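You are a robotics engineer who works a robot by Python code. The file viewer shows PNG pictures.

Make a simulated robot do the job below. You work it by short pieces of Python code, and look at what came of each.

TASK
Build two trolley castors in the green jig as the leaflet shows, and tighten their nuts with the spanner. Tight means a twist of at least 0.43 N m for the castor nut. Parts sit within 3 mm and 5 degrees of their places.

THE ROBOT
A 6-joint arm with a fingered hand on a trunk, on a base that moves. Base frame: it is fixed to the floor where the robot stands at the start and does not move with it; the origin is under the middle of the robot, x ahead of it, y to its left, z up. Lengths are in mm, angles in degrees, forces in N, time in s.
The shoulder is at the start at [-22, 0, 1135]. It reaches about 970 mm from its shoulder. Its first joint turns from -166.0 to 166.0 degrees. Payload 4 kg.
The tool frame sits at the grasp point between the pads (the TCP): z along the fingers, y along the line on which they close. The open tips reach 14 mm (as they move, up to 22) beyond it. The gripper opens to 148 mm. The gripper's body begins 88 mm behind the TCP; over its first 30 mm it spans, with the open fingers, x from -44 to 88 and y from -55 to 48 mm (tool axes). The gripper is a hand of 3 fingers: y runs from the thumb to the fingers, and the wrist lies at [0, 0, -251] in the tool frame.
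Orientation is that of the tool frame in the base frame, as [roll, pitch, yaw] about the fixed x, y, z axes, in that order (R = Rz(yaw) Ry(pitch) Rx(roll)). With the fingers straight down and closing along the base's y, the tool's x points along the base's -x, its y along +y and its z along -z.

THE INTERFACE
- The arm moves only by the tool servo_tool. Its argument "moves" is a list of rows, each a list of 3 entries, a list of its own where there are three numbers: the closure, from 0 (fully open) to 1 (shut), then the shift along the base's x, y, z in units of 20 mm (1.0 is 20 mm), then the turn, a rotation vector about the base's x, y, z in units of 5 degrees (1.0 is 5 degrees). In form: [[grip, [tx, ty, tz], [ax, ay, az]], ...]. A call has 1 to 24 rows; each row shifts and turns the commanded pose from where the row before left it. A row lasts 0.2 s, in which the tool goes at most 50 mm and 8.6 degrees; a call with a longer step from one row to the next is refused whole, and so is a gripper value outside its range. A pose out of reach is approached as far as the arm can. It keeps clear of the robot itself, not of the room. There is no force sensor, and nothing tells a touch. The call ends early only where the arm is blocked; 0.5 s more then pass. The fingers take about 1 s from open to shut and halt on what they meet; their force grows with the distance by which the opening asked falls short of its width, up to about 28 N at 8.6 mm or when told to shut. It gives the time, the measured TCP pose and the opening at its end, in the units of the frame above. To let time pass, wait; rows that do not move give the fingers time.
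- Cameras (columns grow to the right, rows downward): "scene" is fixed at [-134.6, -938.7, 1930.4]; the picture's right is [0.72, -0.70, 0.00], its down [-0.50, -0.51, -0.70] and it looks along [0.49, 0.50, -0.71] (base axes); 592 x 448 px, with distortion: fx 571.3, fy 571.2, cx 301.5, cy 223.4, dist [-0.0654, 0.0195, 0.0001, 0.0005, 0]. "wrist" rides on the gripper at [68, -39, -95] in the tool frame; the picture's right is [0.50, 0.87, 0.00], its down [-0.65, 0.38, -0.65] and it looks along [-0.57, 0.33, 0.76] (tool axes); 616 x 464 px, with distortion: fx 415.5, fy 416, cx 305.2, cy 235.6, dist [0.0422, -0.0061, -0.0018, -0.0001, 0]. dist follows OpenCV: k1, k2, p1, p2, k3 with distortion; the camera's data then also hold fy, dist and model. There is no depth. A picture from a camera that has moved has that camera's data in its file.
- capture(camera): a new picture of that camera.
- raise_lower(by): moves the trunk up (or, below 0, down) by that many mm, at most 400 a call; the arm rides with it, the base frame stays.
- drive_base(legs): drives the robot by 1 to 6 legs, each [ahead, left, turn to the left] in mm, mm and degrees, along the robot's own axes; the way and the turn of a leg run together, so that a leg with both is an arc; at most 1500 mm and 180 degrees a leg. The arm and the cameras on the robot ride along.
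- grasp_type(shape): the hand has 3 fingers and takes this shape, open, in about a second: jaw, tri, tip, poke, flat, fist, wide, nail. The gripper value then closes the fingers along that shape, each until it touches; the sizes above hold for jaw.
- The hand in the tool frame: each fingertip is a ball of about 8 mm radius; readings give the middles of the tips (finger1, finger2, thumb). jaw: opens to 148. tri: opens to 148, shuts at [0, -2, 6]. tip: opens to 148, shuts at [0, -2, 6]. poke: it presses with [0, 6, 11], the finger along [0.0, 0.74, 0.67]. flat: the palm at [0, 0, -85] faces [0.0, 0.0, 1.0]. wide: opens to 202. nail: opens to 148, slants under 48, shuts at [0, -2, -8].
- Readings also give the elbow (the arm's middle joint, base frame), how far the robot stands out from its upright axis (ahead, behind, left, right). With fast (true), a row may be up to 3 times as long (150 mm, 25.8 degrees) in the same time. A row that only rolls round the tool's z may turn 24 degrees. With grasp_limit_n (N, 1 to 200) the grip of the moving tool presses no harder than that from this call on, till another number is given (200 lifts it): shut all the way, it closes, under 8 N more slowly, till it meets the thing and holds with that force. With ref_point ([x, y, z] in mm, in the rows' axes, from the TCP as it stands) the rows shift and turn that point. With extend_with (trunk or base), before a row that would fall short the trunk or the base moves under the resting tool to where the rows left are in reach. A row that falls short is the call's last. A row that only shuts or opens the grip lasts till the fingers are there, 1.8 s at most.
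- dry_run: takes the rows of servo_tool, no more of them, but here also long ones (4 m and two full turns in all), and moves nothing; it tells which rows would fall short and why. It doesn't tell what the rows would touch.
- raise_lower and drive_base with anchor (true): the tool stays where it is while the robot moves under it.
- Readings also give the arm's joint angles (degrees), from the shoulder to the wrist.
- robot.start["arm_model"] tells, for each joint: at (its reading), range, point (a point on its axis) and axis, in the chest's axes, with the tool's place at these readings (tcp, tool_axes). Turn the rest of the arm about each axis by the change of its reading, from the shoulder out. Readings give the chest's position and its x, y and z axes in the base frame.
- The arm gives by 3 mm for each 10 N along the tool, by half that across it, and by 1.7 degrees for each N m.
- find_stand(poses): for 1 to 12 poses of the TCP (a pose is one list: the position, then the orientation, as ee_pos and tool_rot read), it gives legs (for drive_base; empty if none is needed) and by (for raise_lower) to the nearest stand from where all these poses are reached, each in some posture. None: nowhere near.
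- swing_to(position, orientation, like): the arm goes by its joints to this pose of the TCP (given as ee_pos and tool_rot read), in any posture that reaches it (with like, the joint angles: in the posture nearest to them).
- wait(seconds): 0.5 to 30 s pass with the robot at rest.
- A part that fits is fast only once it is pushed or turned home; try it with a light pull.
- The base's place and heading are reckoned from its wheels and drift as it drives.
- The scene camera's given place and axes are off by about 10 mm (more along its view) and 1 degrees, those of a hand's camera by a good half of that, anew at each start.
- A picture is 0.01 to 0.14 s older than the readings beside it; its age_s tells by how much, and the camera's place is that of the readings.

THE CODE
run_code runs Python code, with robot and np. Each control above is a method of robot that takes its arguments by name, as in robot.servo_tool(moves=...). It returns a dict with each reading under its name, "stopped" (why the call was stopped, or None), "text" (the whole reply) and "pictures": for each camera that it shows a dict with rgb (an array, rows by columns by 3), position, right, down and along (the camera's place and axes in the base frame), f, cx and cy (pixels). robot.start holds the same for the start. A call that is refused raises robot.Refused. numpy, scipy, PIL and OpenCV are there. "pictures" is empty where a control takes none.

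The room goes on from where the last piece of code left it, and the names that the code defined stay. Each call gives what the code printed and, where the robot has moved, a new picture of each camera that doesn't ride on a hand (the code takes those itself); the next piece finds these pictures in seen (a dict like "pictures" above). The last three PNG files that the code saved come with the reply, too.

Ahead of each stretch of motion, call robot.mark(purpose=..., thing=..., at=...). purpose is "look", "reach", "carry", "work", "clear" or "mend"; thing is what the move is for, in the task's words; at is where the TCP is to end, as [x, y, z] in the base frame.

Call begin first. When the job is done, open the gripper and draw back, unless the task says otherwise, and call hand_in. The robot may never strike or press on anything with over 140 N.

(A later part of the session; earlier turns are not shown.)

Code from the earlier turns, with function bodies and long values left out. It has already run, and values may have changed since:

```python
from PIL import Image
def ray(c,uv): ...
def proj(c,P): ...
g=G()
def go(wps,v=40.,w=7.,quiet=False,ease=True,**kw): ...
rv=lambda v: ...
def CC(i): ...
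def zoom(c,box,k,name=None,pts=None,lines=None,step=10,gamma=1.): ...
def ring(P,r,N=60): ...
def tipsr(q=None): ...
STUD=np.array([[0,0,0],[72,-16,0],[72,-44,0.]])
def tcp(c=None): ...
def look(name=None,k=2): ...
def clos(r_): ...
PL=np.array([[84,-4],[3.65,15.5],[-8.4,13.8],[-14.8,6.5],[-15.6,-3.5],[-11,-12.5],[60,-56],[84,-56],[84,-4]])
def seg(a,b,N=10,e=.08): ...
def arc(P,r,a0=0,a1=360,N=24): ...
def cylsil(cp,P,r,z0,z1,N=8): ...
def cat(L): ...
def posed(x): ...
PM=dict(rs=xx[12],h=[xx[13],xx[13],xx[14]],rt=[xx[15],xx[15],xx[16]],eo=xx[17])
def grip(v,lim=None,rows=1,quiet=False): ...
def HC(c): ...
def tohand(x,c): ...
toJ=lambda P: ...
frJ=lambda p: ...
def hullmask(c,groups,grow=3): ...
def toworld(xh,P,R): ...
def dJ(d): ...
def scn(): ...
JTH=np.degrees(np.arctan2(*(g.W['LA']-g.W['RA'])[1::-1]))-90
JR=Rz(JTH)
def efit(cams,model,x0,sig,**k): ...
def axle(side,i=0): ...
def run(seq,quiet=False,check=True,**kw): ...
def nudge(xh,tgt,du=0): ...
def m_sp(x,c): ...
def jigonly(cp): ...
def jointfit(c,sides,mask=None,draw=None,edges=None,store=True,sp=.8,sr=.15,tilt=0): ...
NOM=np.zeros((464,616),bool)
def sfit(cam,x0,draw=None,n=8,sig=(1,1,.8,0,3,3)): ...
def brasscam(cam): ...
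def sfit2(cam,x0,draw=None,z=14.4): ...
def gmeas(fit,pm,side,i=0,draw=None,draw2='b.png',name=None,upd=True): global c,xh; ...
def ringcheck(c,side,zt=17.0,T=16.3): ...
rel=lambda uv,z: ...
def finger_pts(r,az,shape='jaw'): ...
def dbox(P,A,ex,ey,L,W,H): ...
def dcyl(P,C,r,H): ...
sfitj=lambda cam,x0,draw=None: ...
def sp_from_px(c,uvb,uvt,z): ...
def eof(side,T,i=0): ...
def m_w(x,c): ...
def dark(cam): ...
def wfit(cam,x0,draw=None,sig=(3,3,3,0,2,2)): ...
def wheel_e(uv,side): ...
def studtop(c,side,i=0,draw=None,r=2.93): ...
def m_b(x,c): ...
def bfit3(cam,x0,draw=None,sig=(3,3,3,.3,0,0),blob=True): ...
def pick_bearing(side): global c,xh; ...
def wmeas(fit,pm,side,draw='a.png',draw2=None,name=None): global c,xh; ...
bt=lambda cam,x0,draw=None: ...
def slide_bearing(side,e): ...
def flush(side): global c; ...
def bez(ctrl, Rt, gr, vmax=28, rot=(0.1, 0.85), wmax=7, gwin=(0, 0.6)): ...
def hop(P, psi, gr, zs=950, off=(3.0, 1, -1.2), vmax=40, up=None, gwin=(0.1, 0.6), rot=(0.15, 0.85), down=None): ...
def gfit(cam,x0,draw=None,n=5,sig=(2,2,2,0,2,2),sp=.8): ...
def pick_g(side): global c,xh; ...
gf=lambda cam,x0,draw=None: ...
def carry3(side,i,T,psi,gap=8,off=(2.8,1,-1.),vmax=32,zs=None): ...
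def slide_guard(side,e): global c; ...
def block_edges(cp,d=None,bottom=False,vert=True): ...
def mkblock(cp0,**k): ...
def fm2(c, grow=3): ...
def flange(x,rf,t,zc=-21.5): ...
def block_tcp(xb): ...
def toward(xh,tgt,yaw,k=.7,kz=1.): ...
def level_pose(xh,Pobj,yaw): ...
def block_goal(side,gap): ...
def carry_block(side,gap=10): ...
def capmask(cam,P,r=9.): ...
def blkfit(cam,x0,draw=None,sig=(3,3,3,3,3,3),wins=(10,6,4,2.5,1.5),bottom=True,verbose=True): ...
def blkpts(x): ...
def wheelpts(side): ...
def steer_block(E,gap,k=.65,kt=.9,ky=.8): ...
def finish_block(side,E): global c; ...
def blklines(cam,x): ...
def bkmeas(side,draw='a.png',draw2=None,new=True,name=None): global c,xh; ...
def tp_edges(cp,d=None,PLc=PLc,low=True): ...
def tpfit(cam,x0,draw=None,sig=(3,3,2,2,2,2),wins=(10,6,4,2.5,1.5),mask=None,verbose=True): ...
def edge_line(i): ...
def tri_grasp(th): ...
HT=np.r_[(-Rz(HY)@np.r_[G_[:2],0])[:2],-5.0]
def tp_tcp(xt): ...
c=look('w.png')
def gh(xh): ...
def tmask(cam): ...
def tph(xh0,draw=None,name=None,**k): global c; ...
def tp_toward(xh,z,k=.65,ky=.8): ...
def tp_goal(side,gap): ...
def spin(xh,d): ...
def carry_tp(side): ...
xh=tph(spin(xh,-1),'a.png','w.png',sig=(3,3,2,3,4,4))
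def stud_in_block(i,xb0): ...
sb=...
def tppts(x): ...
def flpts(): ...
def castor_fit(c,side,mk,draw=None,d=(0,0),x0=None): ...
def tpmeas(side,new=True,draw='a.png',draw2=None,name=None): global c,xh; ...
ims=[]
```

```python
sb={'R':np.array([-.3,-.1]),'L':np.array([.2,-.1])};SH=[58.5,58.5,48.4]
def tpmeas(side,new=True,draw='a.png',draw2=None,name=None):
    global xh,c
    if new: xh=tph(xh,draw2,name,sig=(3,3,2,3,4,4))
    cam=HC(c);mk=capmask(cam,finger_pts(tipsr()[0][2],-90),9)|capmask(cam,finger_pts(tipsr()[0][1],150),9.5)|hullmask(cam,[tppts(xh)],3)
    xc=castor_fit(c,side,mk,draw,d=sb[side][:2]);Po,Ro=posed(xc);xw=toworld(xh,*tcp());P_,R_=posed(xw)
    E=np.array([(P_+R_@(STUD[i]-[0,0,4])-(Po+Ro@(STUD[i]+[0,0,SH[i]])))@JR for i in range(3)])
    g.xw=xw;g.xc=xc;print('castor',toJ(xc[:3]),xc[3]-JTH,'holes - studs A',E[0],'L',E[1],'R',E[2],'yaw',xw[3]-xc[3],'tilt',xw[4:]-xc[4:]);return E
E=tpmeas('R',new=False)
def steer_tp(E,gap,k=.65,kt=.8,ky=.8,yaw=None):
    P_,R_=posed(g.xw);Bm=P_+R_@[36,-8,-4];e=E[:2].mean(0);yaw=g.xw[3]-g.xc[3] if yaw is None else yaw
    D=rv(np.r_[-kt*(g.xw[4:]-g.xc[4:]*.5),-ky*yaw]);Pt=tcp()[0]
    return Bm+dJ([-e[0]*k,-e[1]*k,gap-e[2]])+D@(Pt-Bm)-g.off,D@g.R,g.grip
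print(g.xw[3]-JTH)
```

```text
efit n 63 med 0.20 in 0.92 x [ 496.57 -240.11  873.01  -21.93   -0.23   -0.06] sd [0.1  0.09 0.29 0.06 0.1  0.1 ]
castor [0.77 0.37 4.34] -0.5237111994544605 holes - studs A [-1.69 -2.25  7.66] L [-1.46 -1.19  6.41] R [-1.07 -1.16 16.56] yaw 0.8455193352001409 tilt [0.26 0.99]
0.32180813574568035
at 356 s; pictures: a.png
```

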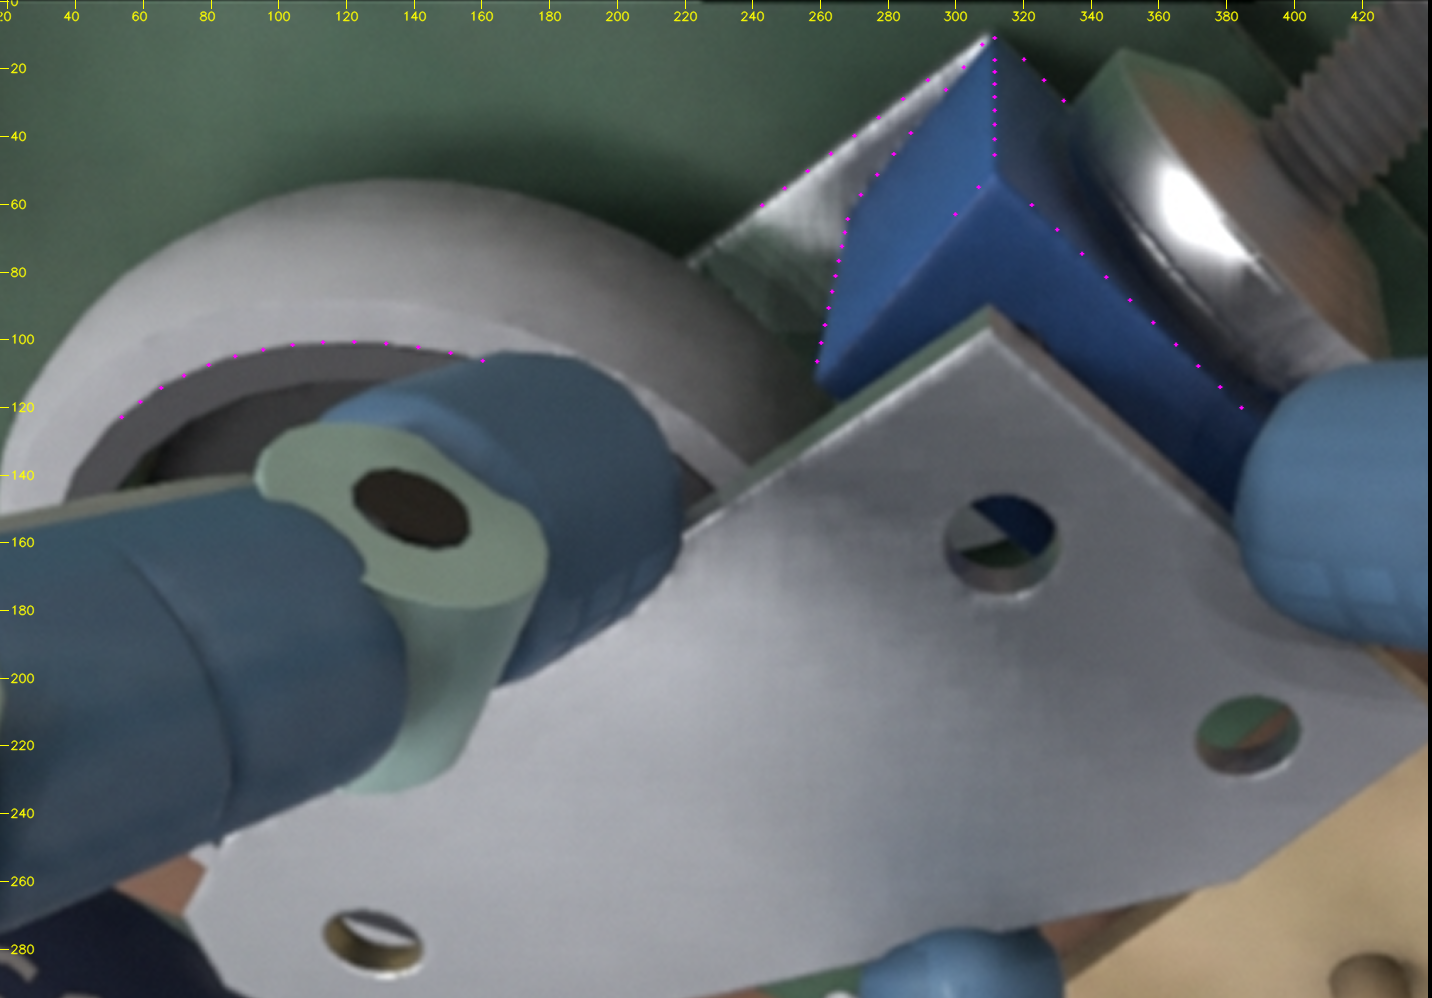

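```python
go([steer_tp(E,2.6,k=.7,ky=.6)],v=3,ease=False);E=tpmeas('R',draw2='b.png')
```

```text
t 356.9 pos [541.5, -283.6, 943.2] psi 169.5 err [ 0.33  0.12 -1.11] [-0.11 -0.07 -0.  ] w 52.9 stop None q [11.5, 13.3, 0.0, 129.7, 3.9, 30.8, 64.4]
pic 212 tcp [ 542.58 -283.09  941.69] off [ 1.41  0.63 -2.61] rot [-0.13 -0.23  0.05] tips [32.95 34.56 32.7 ] [6.3 4.9 5.1]
efit n 105 med 0.19 in 0.82 x [ 54.09 -33.41  -5.85 169.35   0.7    0.06] sd [0.05 0.06 0.07 0.06 0.1  0.12]
grasp point in hand [ 1.47  0.91 -5.38] yaw -1.6486225500144656 tilt [0.7  0.06]
efit n 62 med 0.23 in 0.85 x [ 496.62 -239.55  870.59  -21.91   -0.35   -0.05] sd [0.11 0.09 0.37 0.07 0.1  0.1 ]
castor [0.61 0.91 1.92] -0.5006502946794171 holes - studs A [-0.62 -1.48  3.3 ] L [-0.4  -0.47  2.89] R [-0.03 -0.42 12.84] yaw 0.808425630643832 tilt [0.38 0.13]
at 357 s; pictures: scene, b.png, a.png
```

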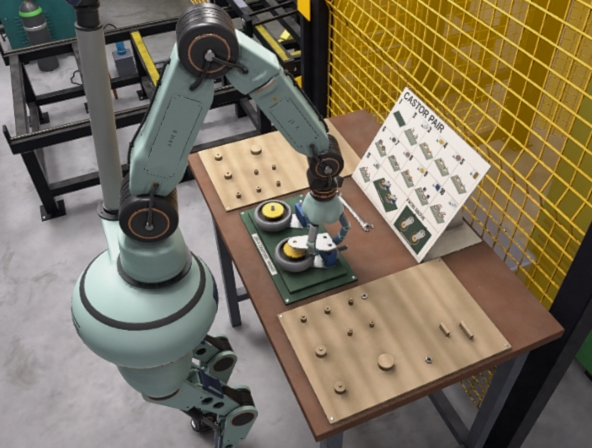

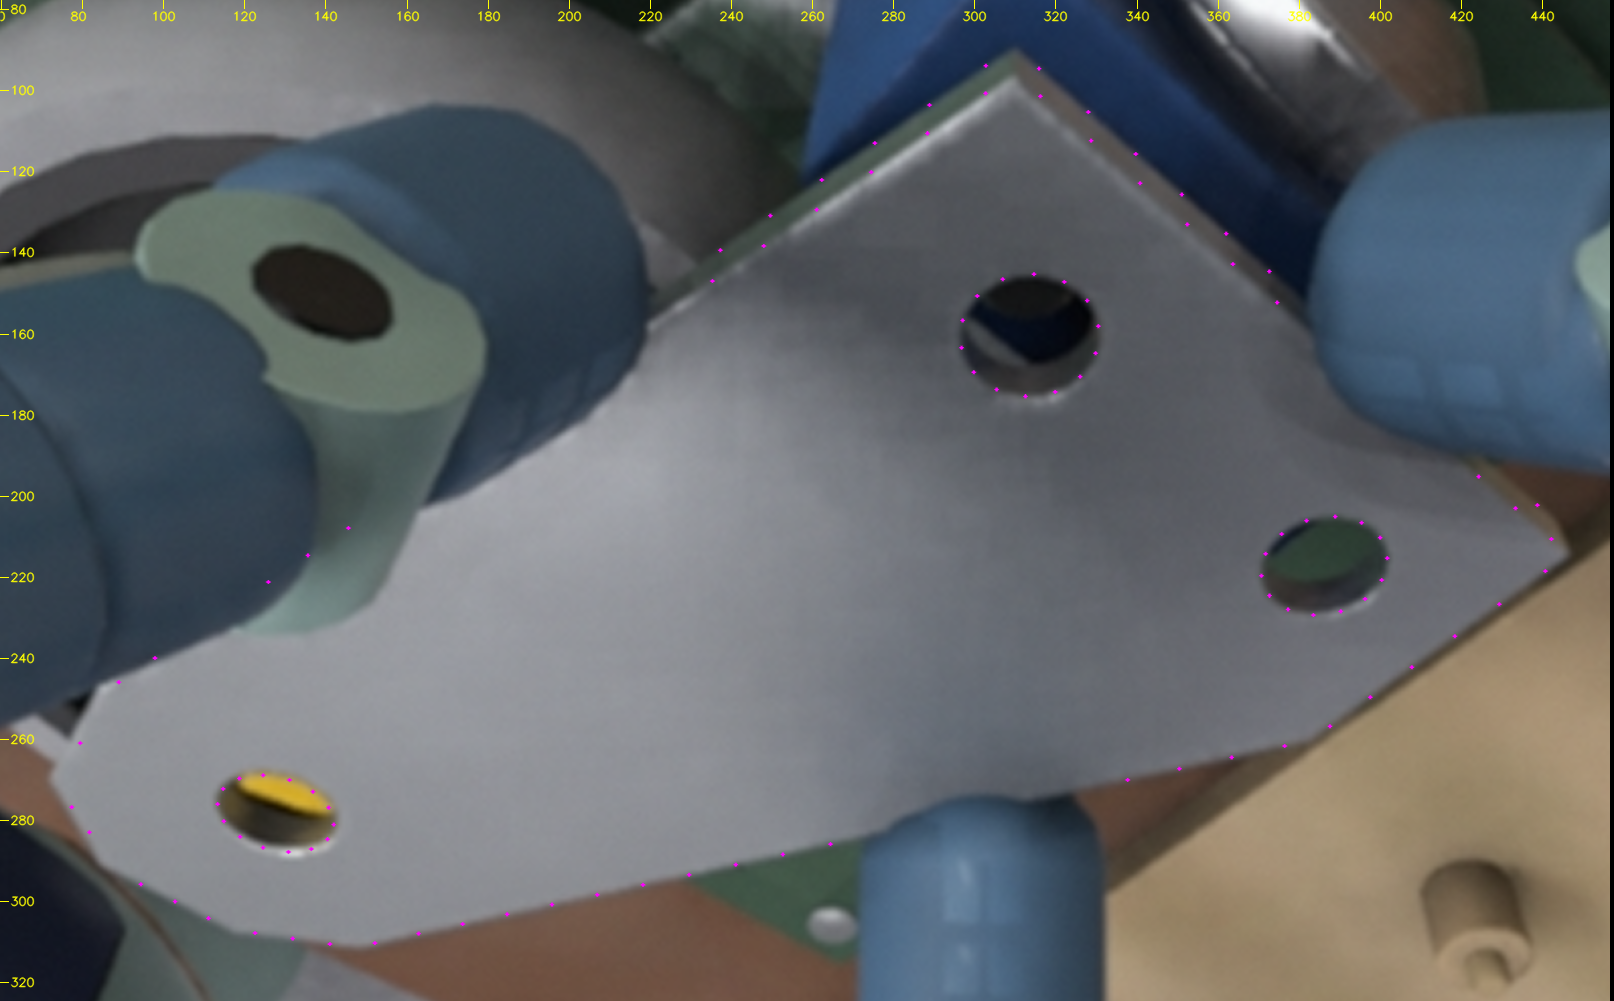

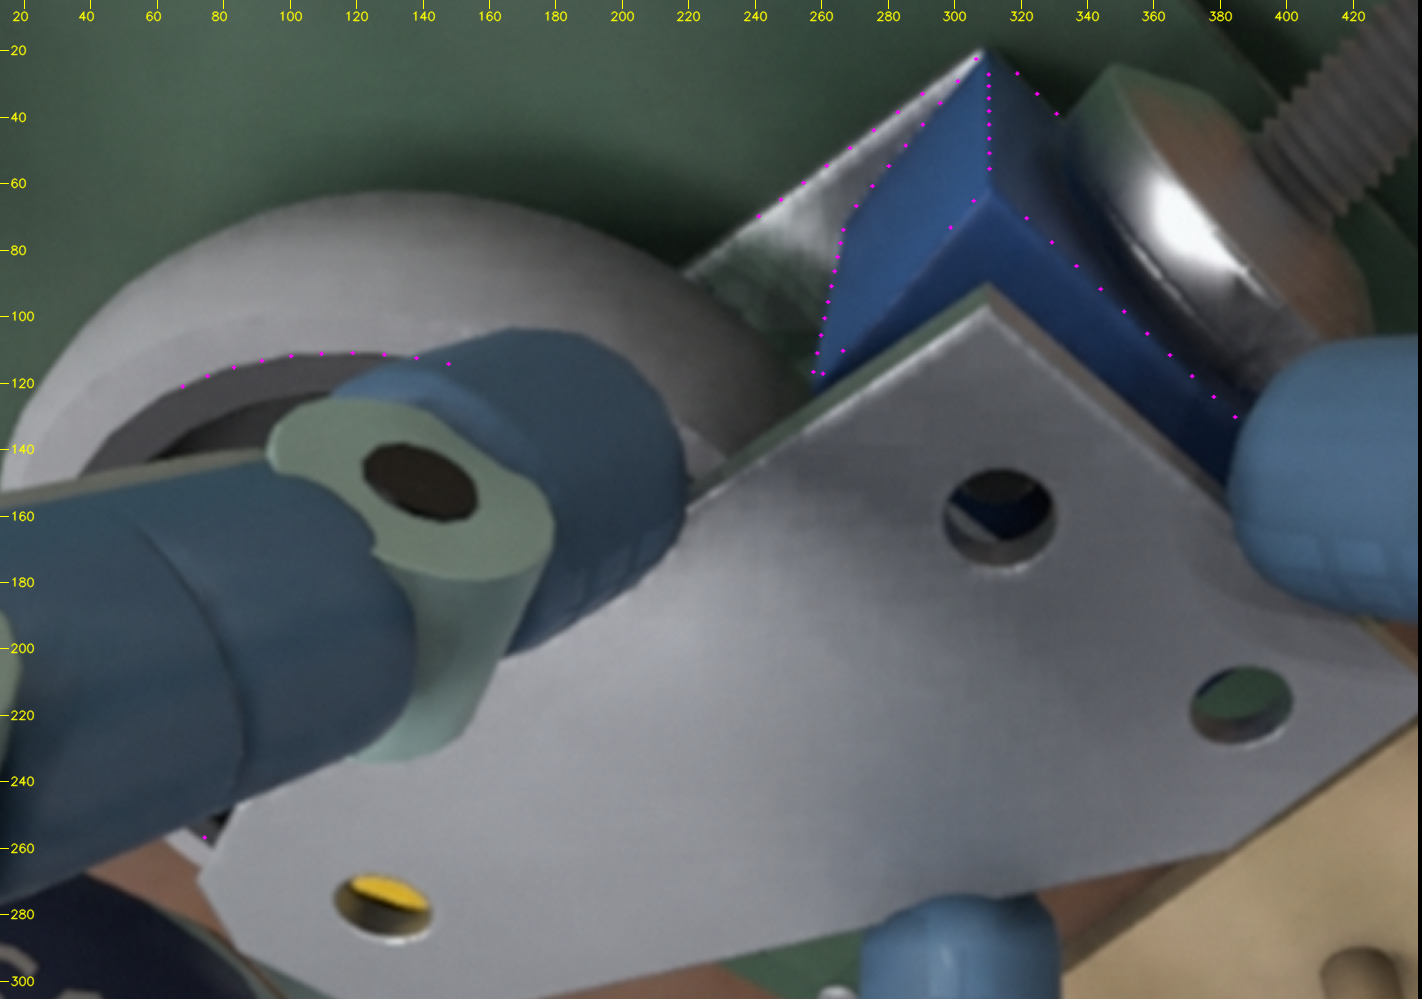

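```python
go([steer_tp(E,1.2,k=.7,ky=.7,kt=.3)],v=3,ease=False);E=tpmeas('R',draw=None)
def showstuds(name='a.png'):
    Po,Ro=posed(g.xc);ims=[]
    for i in range(2):
        T=Po+Ro@(STUD[i]+[0,0,SH[i]]);uv=proj(c,T)[0];ims.append(zoom(c,(uv[0]-30,uv[1]-25,uv[0]+30,uv[1]+35),12,lines=[proj(c,ring(T,2.93)),proj(c,ring(T-[0,0,1.1],3.95))],gamma=.55)[:700,:700])
    Image.fromarray(np.hstack(ims)).save(name)
showstuds()
```

```text
t 357.6 pos [540.2, -282.6, 941.7] psi 168.7 err [-1.32  0.77 -0.74] [-0.07 -0.14 -0.23] w 52.9 stop None q [11.3, 13.3, 0.0, 129.9, 3.9, 30.4, 65.4]
pic 213 tcp [ 542.15 -282.67  940.99] off [ 0.63  0.7  -1.46] rot [ 0.08 -0.15 -0.23] tips [32.95 34.56 32.7 ] [6.3 4.9 5.1]
efit n 104 med 0.26 in 0.79 x [ 54.08 -33.38  -5.86 169.36   0.65   0.15] sd [0.06 0.06 0.08 0.06 0.11 0.12]
grasp point in hand [ 1.45  0.93 -5.34] yaw -1.6372801011226557 tilt [0.65 0.15]
efit n 48 med 0.15 in 0.90 x [ 495.76 -240.44  873.06  -21.6    -0.02   -0.07] sd [0.11 0.14 0.18 0.14 0.1  0.1 ]
castor [ 0.14 -0.24  4.39] -0.18962718301186854 holes - studs A [-0.47  1.09  0.26] L [-0.56  0.67 -0.02] R [-0.74  0.67 10.  ] yaw -0.3297577902706337 tilt [0.23 0.1 ]
at 358 s; pictures: scene, a.png
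```

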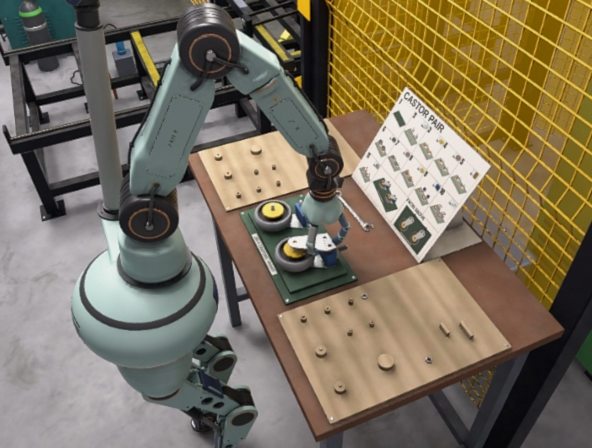

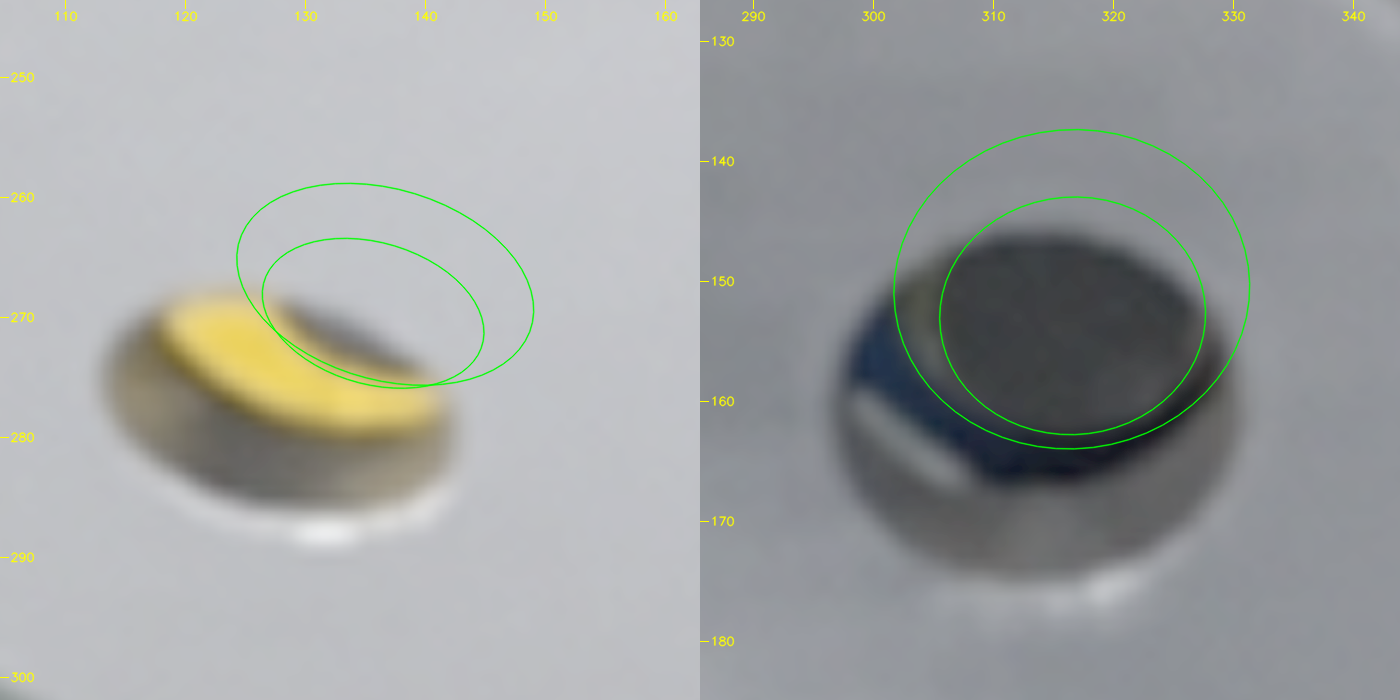

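```python
P1=g.P+dJ([.3,-.35,0]);x1=xh.copy()
run([(P1+[0,0,-z],g.R,g.grip) for z in (.5,1.8,3.5,5.5)]);E=tpmeas('R',draw2='b.png',draw=None);showstuds()
```

```text
t 358.6 pos [542.9, -281.2, 934.3] psi 168.7 err [ 1.23  2.6  -2.64] [ 0.07  0.04 -0.24] w 52.6 stop None q [11.2, 14.4, 0.0, 129.8, 4.0, 29.6, 65.4]
pic 214 tcp [ 544.04 -282.25  934.24] off [ 2.37  1.56 -2.7 ] rot [-0.01 -0.15 -0.21] tips [32.95 34.56 32.7 ] [6.3 4.9 5.1]
efit n 104 med 0.22 in 0.86 x [ 54.3  -33.03  -5.54 169.8    0.47   0.09] sd [0.05 0.05 0.07 0.05 0.1  0.12]
grasp point in hand [ 1.42  0.88 -5.18] yaw -1.2024642492826842 tilt [0.47 0.09]
efit n 54 med 0.18 in 0.89 x [ 496.81 -239.5   871.54  -21.81   -0.22   -0.07] sd [0.11 0.09 0.12 0.09 0.12 0.12]
castor [0.77 1.03 2.87] -0.40233820641015683 holes - studs A [ 0.41  0.3  -4.72] L [ 0.5   0.72 -5.22] R [0.64 0.75 4.67] yaw 0.33287347153168767 tilt [0.52 0.12]
at 359 s; pictures: scene, b.png, a.png
```

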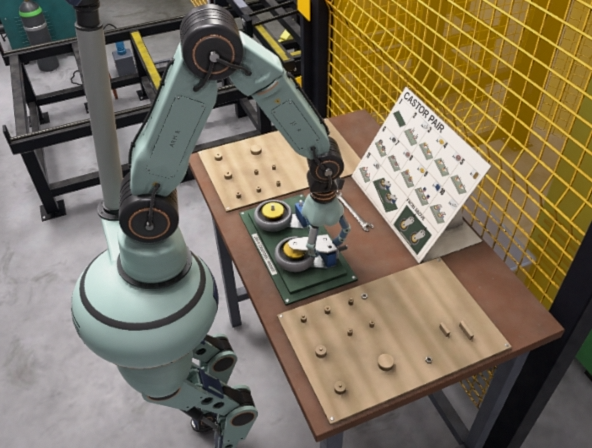

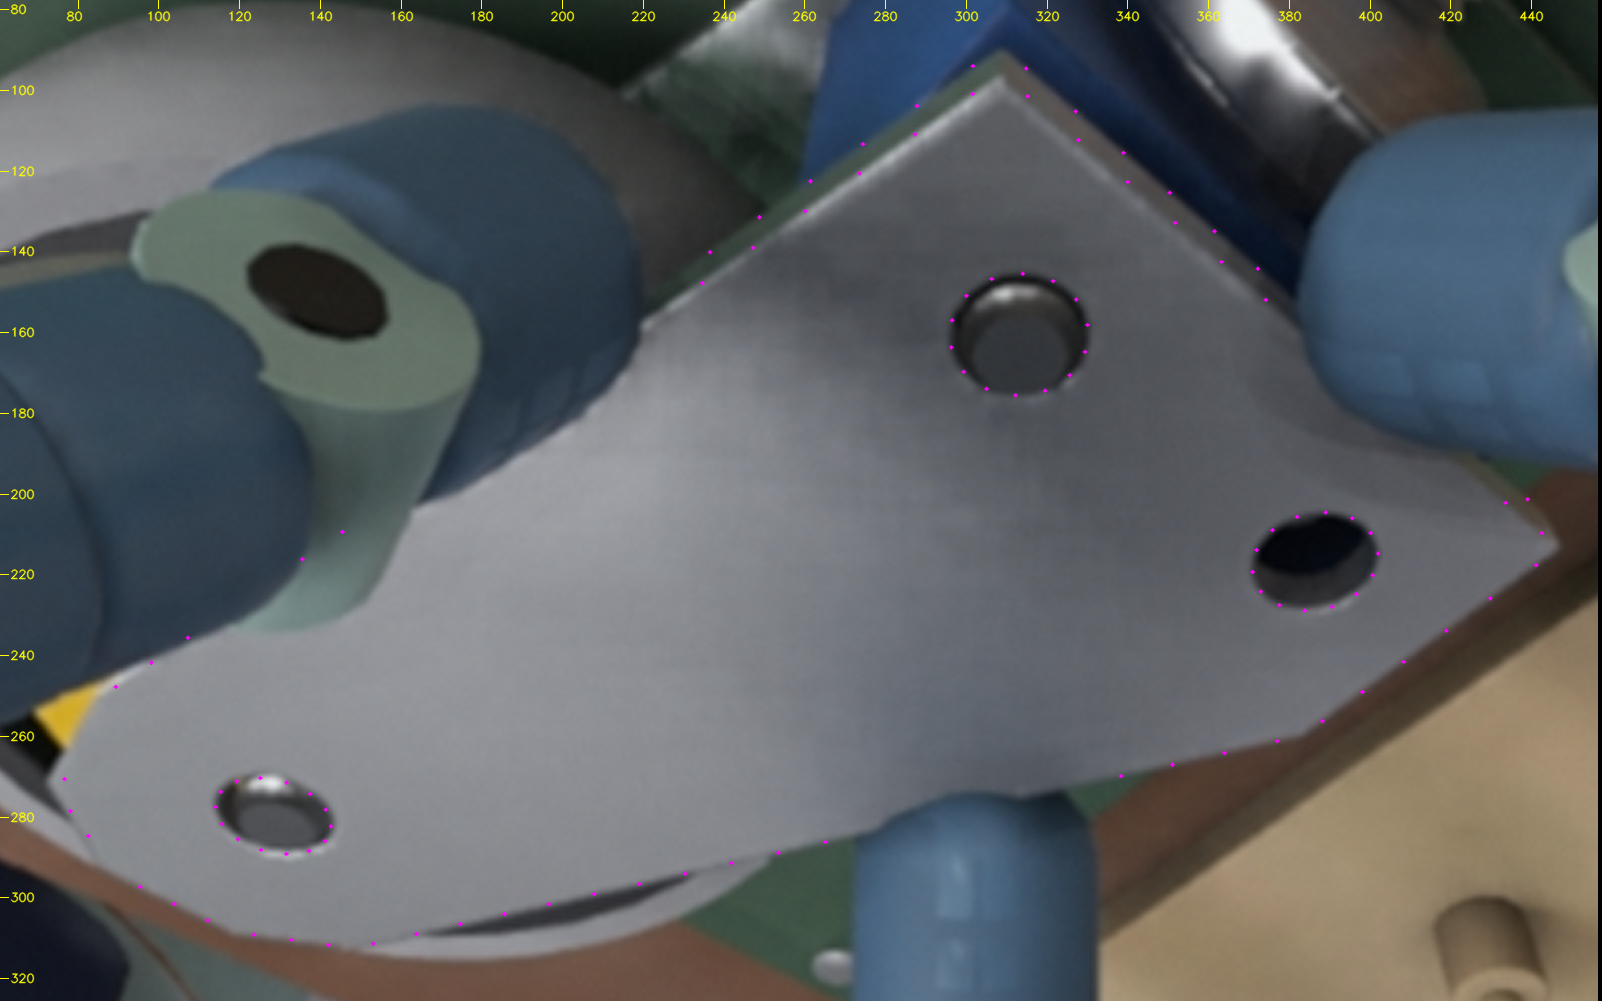

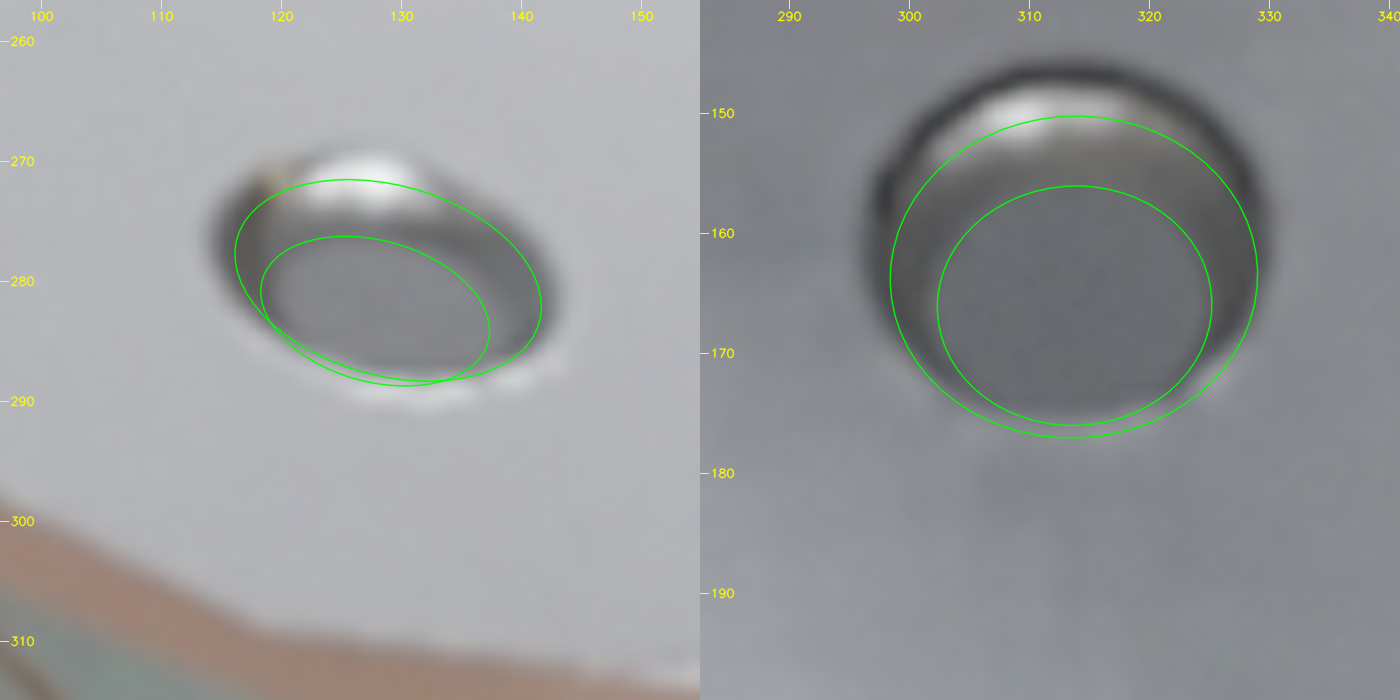

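```python
def finish_tp(side,E):
    global xh
    e=E[:2].mean(0);go([(g.P+dJ([-e[0]*.5,-e[1]*.5,-12-e[2]]),g.R,g.grip)],v=2.5,ease=False)
    robot.mark(purpose='clear',thing='top plate (%s castor)'%dict(L='left',R='right')[side],at=[float(v) for v in g.P+[0,0,30]])
    grip(clos(41),10)
    xh=xh-[0,0,3,0,0,0];return tpmeas(side,draw2='b.png',draw=None,name='w.png')
E=finish_tp('R',E)
```

```text
t 359.6 pos [541.6, -283.2, 929.1] psi 168.7 err [ 0.23  0.76 -0.81] [-0.09 -0.24 -0.23] w 52.8 stop None q [11.3, 15.1, 0.0, 130.1, 4.2, 28.3, 65.1]
t 360.8 pos [541.0, -283.2, 928.6] psi 168.7 err [-0.37  0.76 -1.31] [-0.05 -0.04 -0.23] w 66.5 stop None q [11.3, 15.4, 0.0, 130.0, 4.2, 28.3, 65.1]
pic 215 tcp [ 543.98 -282.59  926.54] off [ 2.62  1.37 -3.37] rot [-0.06 -0.24 -0.24] tips [43.26 40.67 39.7 ] [5.9 5.1 5.7]
efit n 126 med 0.28 in 0.71 x [ 54.64 -33.92  -8.92 169.63   0.52   1.13] sd [0.05 0.04 0.08 0.05 0.1  0.13]
grasp point in hand [ 1.87  0.15 -7.57] yaw -1.3749351697899783 tilt [0.52 1.13]
efit n 61 med 0.30 in 0.77 x [ 497.99 -238.8   874.29  -22.03   -0.32   -0.1 ] sd [0.15 0.09 0.14 0.08 0.16 0.22]
castor [1.62 2.11 5.62] -0.6236166730338439 holes - studs A [ -0.69  -0.3  -18.64] L [ -0.6    0.13 -17.87] R [-0.47  0.17 -8.09] yaw 0.34620534862277097 tilt [ 0.32 -0.94]
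at 361 s; pictures: scene, w.png, b.png
```

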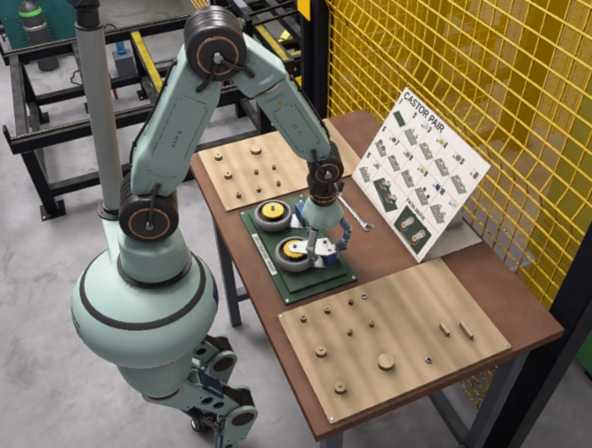

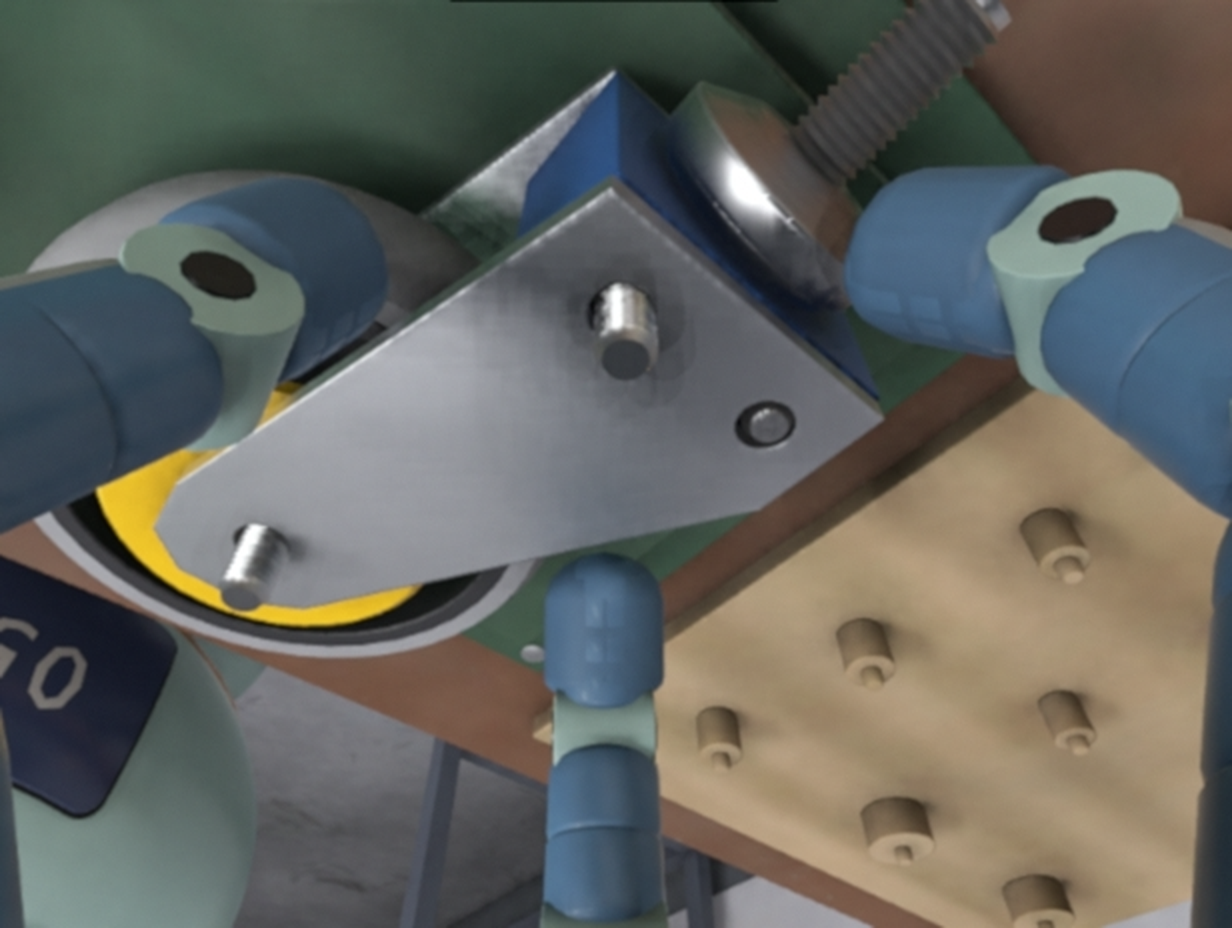

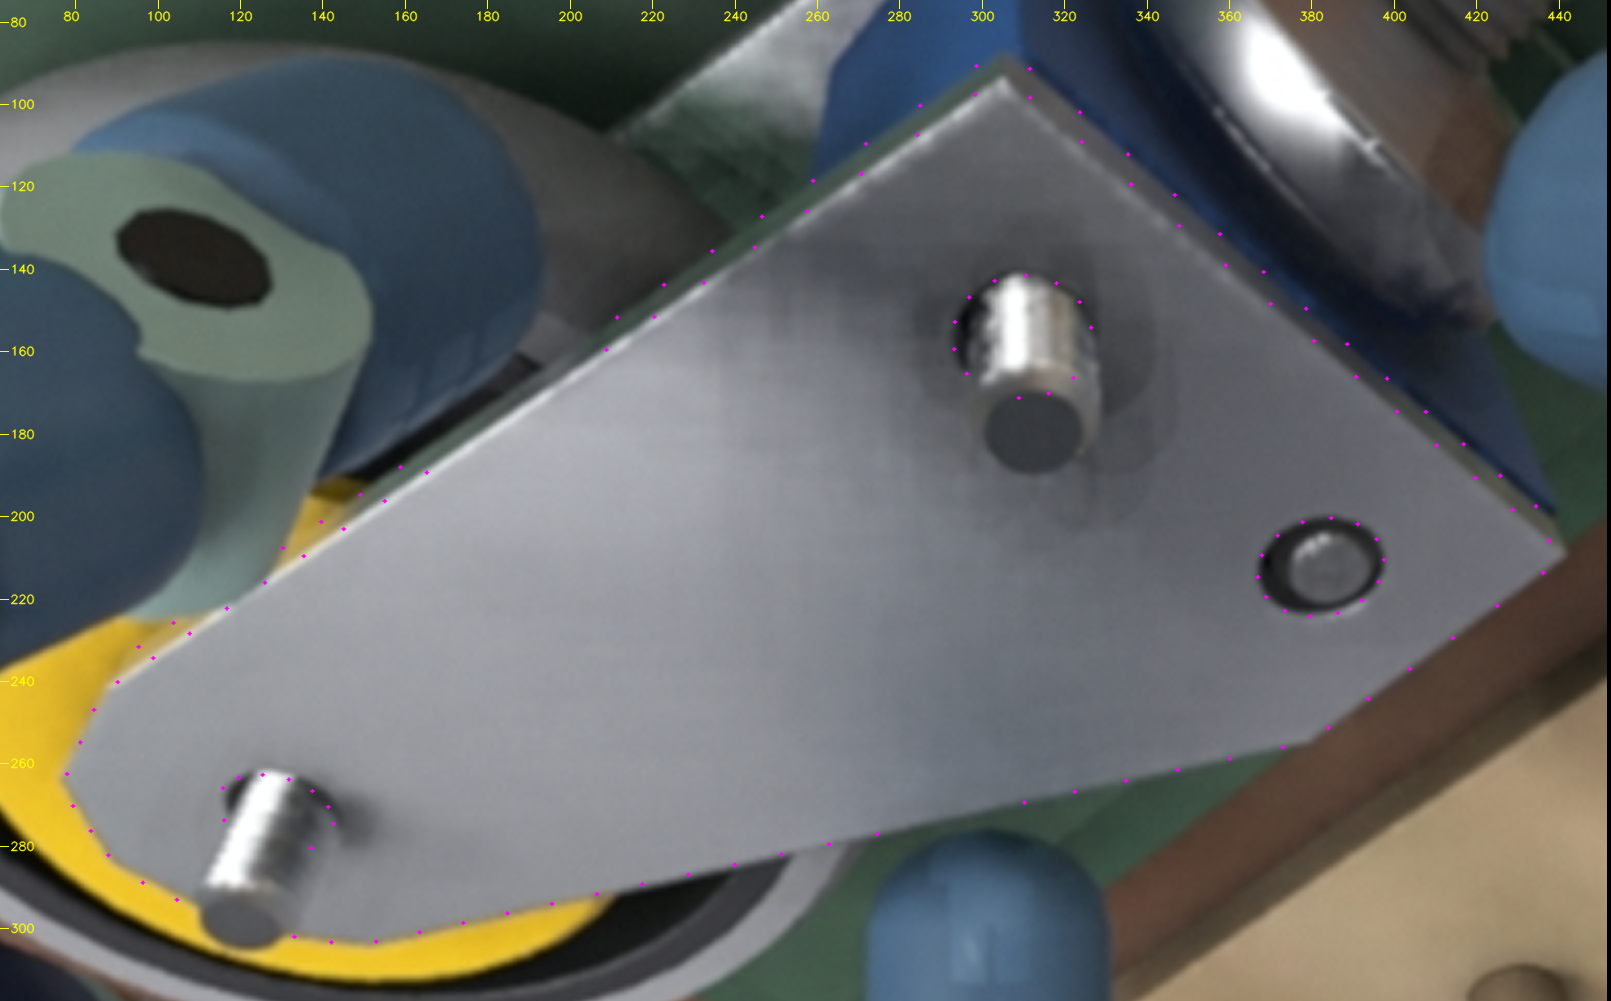

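```python
cam=HC(c);P,R=posed(xh)
for uv,i,hs in (((312.3,179.5),1,(9.5,10.5,11.5,12.5)),((119.5,298.5),0,(10.5,11.5,12.5)),((383.5,213.5),2,(-.5,.5,1.5))):
    d=R.T@np.ravel(ray(cam,uv));o=R.T@(cam['position']-P)
    print(i,[(h,(o+d*(h-o[2])/d[2]-STUD[i])[:2].round(2).tolist()) for h in hs])
```

```text
1 [(9.5, [-0.12, -0.96]), (10.5, [0.38, -0.51]), (11.5, [0.87, -0.06]), (12.5, [1.37, 0.39])]
0 [(10.5, [-0.42, -0.88]), (11.5, [0.94, -0.62]), (12.5, [2.3, -0.35])]
2 [(-0.5, [-0.19, -0.96]), (0.5, [0.25, -0.27]), (1.5, [0.7, 0.43])]
at 361 s; pictures: none, as the robot has not moved
```

```python
xtL=np.r_[frJ([209.5,485,7.8]),JTH,0,0];Pg,ps=tp_tcp(xtL)
robot.mark(purpose='reach',thing='top plate (left castor)',at=[float(v) for v in Pg])
seq=hop(Pg+[0,0,25],ps,clos(44),zs=962,up=24,off=(1.5,.5,-2.),gwin=(.2,.8))
for p,R_,gr in seq: print(toJ(p+g.off).round(0),end=' ')
q=run(seq,grasp_limit_n=10)
c=look('w.png');xh=tpfit(HC(c),tohand(xtL,c),'a.png',mask=tmask(HC(c)));print(toworld(xh,*tcp()),gh(xh))
```

```text
[ 60. -23.  69.] [ 60. -23.  85.] [69. -1. 92.] [83. 30. 94.] [97. 65. 95.] [112. 100.  96.] [127. 134.  96.] [142. 169.  96.] [157. 205.  96.] [173. 240.  96.] [188. 275.  96.] [203. 310.  96.] [217. 344.  95.] [232. 379.  94.] [247. 413.  92.] [261. 445.  88.] [268. 461.  75.] [268. 461.  58.] [268. 461.  44.] [268. 461.  38.] t 365.3 pos [910.0, 94.2, 907.5] psi 167.6 err [-1.59  3.37 -0.97] [-0.29  0.06  0.01] w 72.0 stop None q [-36.5, 64.4, 0.0, 37.6, -4.5, 72.4, 118.8]
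pic 216 tcp [910.96  92.12 905.3 ] off [-0.64  1.28 -3.18] rot [-0.13 -0.04 -0.16] tips [43.56 43.72 42.6 ] [5.7 5.7 6.4]
efit n 119 med 0.26 in 0.86 x [ 51.8  -32.51 -28.96 170.98  -0.35   0.06] sd [0.06 0.05 0.1  0.07 0.15 0.18]
[867.49 135.05 876.21 -21.58   0.2   -0.18] [ -1.78   0.3  -29.1 ]
at 365 s; pictures: scene, w.png, a.png
```

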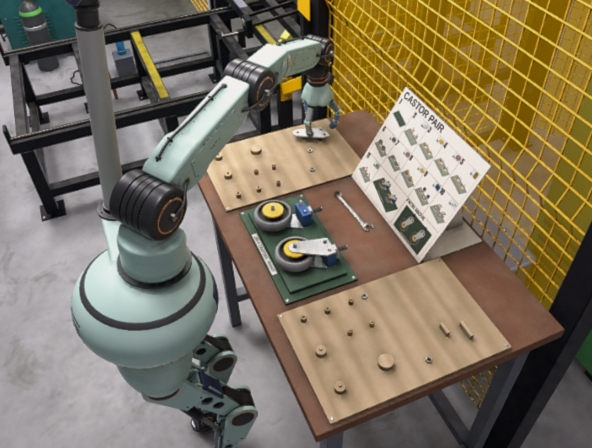

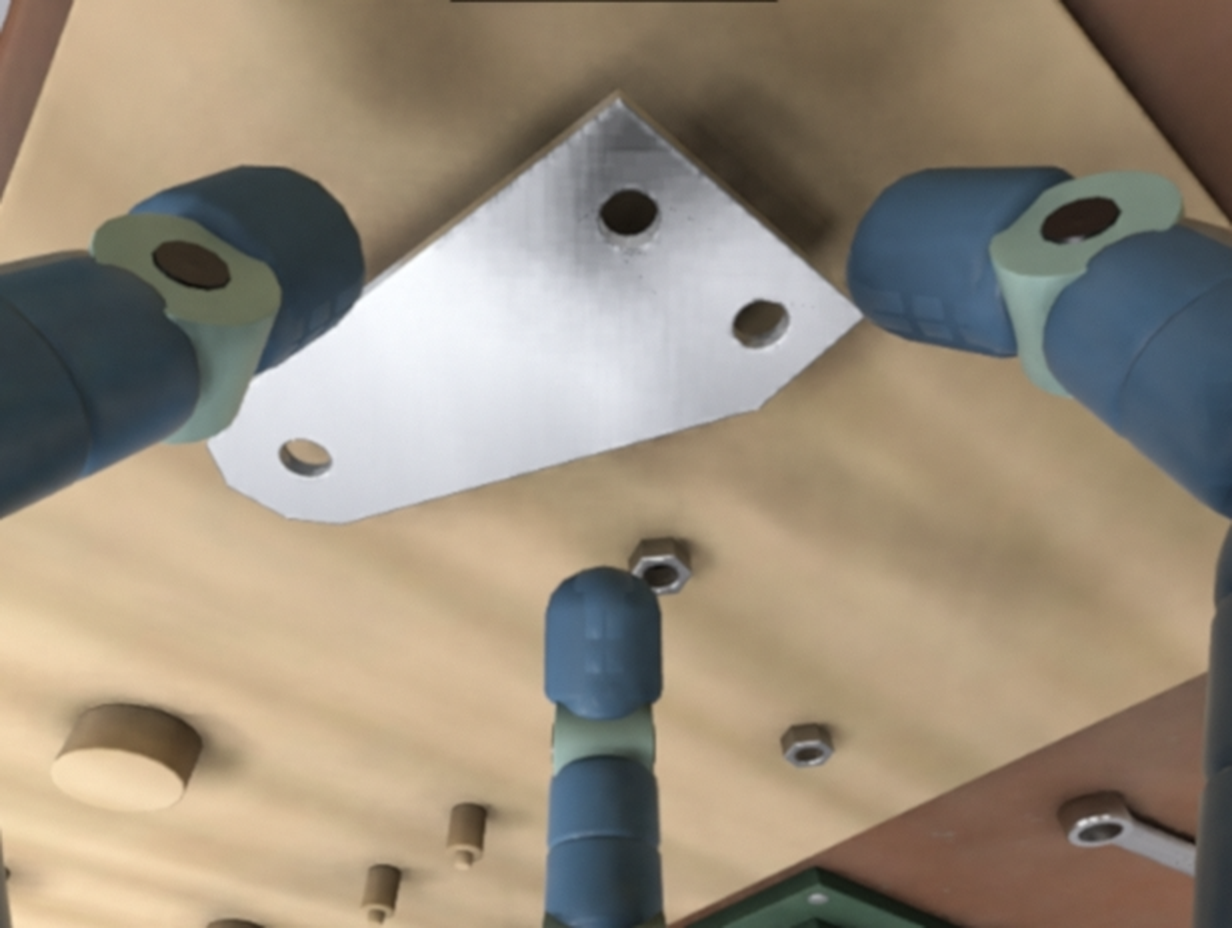

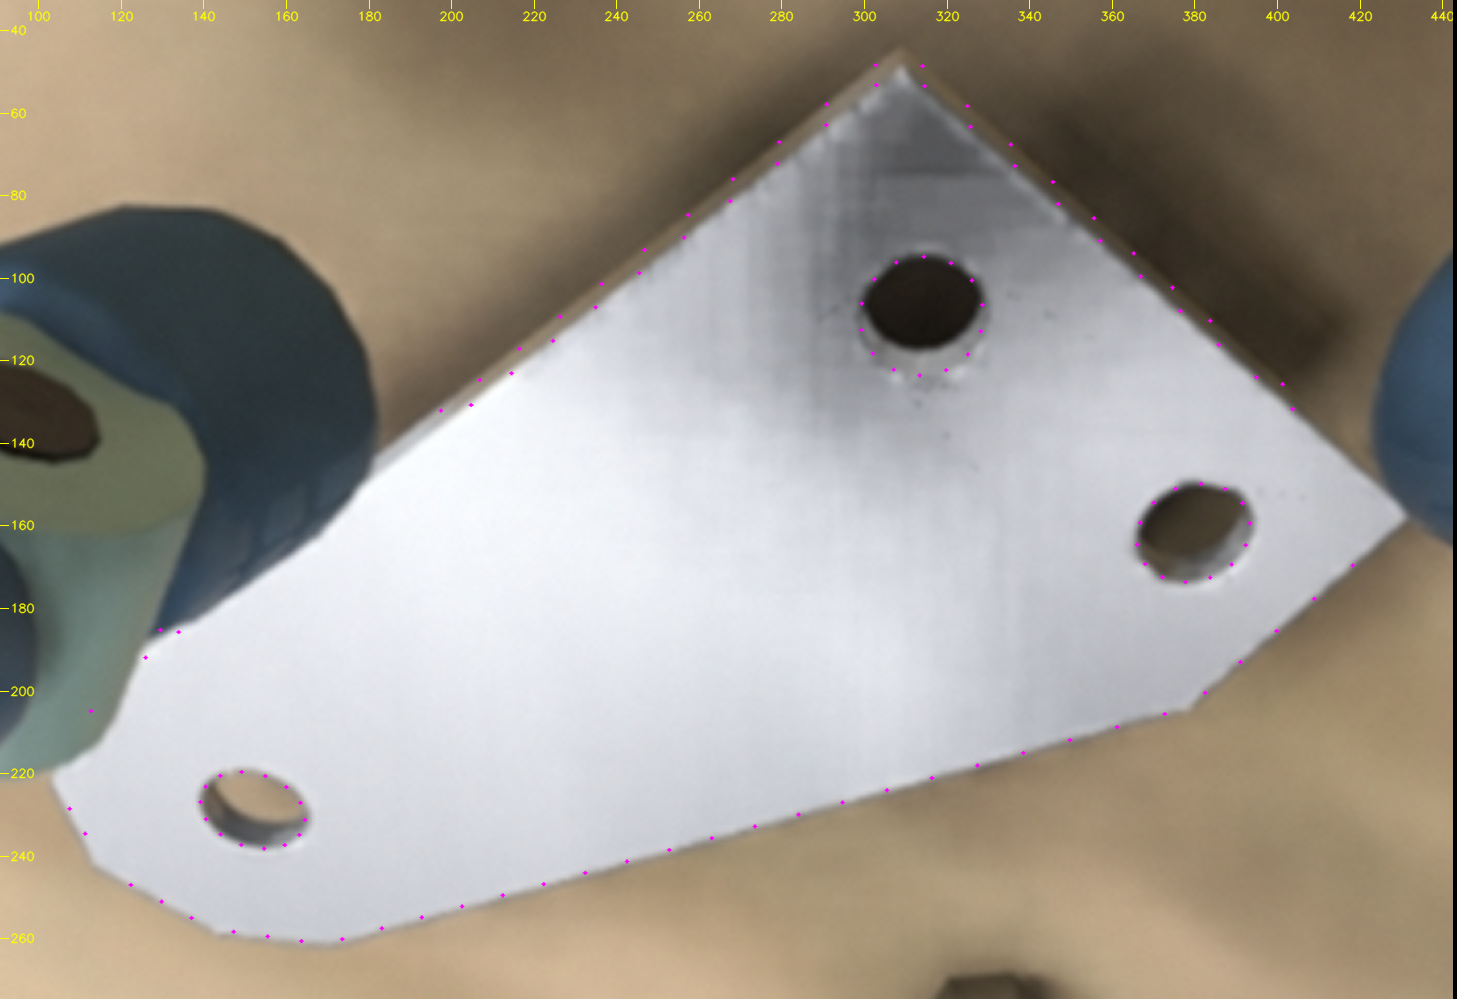

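```python
Pn,Rn=tp_toward(xh,-5.2)
go([(Pn+[0,0,10],Rn,g.grip),(Pn,Rn,clos(41))],v=8)
xh=tph(np.r_[HT,171,0,0])
if np.hypot(*gh(xh)[:2])>1.6 or not -5.6<gh(xh)[2]<-4.2:
    Pn,Rn=tp_toward(xh,-4.9,k=.6);go([(Pn,Rn,g.grip)],v=3,ease=False);xh=tph(np.r_[HT,171,0,0])
assert np.hypot(*gh(xh)[:2])<2 and -5.8<gh(xh)[2]<-4
grip(clos(31),7,rows=2)
xh=tph(xh,sig=(3,3,2,3,4,4))
assert 32.5<tipsr()[0].mean()<37.5 and -6.5<gh(xh)[2]<-3 and np.hypot(*xh[4:])<3
robot.mark(purpose='carry',thing='top plate (left castor)',at=[float(v) for v in frJ([58,126,78])])
go([(g.P+[0,0,8],g.R,g.grip)],v=4)
xh=tph(xh,'b.png',sig=(3,3,2,3,4,4));print(g.last['fingertips'])
```

```text
t 366.5 pos [912.1, 90.1, 881.5] psi 167.6 err [-0.58 -0.3  -3.07] [-0.29  0.06  0.02] w 65.6 stop None q [-36.2, 67.0, 0.0, 36.6, -4.6, 70.8, 118.7]
pic 217 tcp [914.35  91.16 880.62] off [ 1.66  0.77 -3.95] rot [-0.18  0.03 -0.09] tips [40.85 39.84 40.9 ] [5.7 6.2 6.1]
efit n 134 med 0.29 in 0.84 x [ 53.55 -32.8   -3.93 170.57  -0.29  -0.22] sd [0.05 0.04 0.07 0.05 0.12 0.14]
grasp point in hand [ 0.21  0.4  -4.31] yaw -0.4320355953005901 tilt [-0.29 -0.22]
t 367.6 pos [912.2, 90.2, 881.2] psi 167.6 err [-0.48 -0.2  -3.37] [-0.29  0.06  0.02] w 52.4 stop None q [-36.2, 67.0, 0.0, 36.6, -4.6, 70.8, 118.7]
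pic 218 tcp [914.46  91.27 880.31] off [ 1.78  0.88 -4.26] rot [-0.18  0.03 -0.1 ] tips [33.15 34.9  34.32] [5.4 6.5 6.3]
efit n 108 med 0.26 in 0.83 x [ 54.5  -32.71  -3.56 170.43  -0.15  -0.33] sd [0.06 0.05 0.08 0.06 0.12 0.14]
grasp point in hand [ 1.24  0.62 -3.95] yaw -0.5689354374291611 tilt [-0.15 -0.33]
t 368.6 pos [912.1, 91.3, 890.8] psi 167.6 err [-0.58  0.9  -1.77] [-0.31 -0.03  0.02] w 52.0 stop None q [-36.2, 66.2, 0.0, 36.8, -4.6, 71.5, 118.6]
pic 219 tcp [913.12  89.9  889.12] off [ 0.44 -0.49 -3.45] rot [-0.09 -0.17 -0.01] tips [33.49 34.9  33.4 ] [4.6 6.5 5.7]
efit n 108 med 0.27 in 0.86 x [ 54.91 -32.38  -5.06 170.55   0.34   0.77] sd [0.06 0.05 0.08 0.06 0.12 0.14]
grasp point in hand [ 1.59  0.83 -4.14] yaw -0.45076444115426284 tilt [0.34 0.77]
[[29.2, 16.4, 4.6], [-30.2, 17.5, 6.5], [-0.3, -33.4, 5.7]]
at 369 s; pictures: scene, b.png
```

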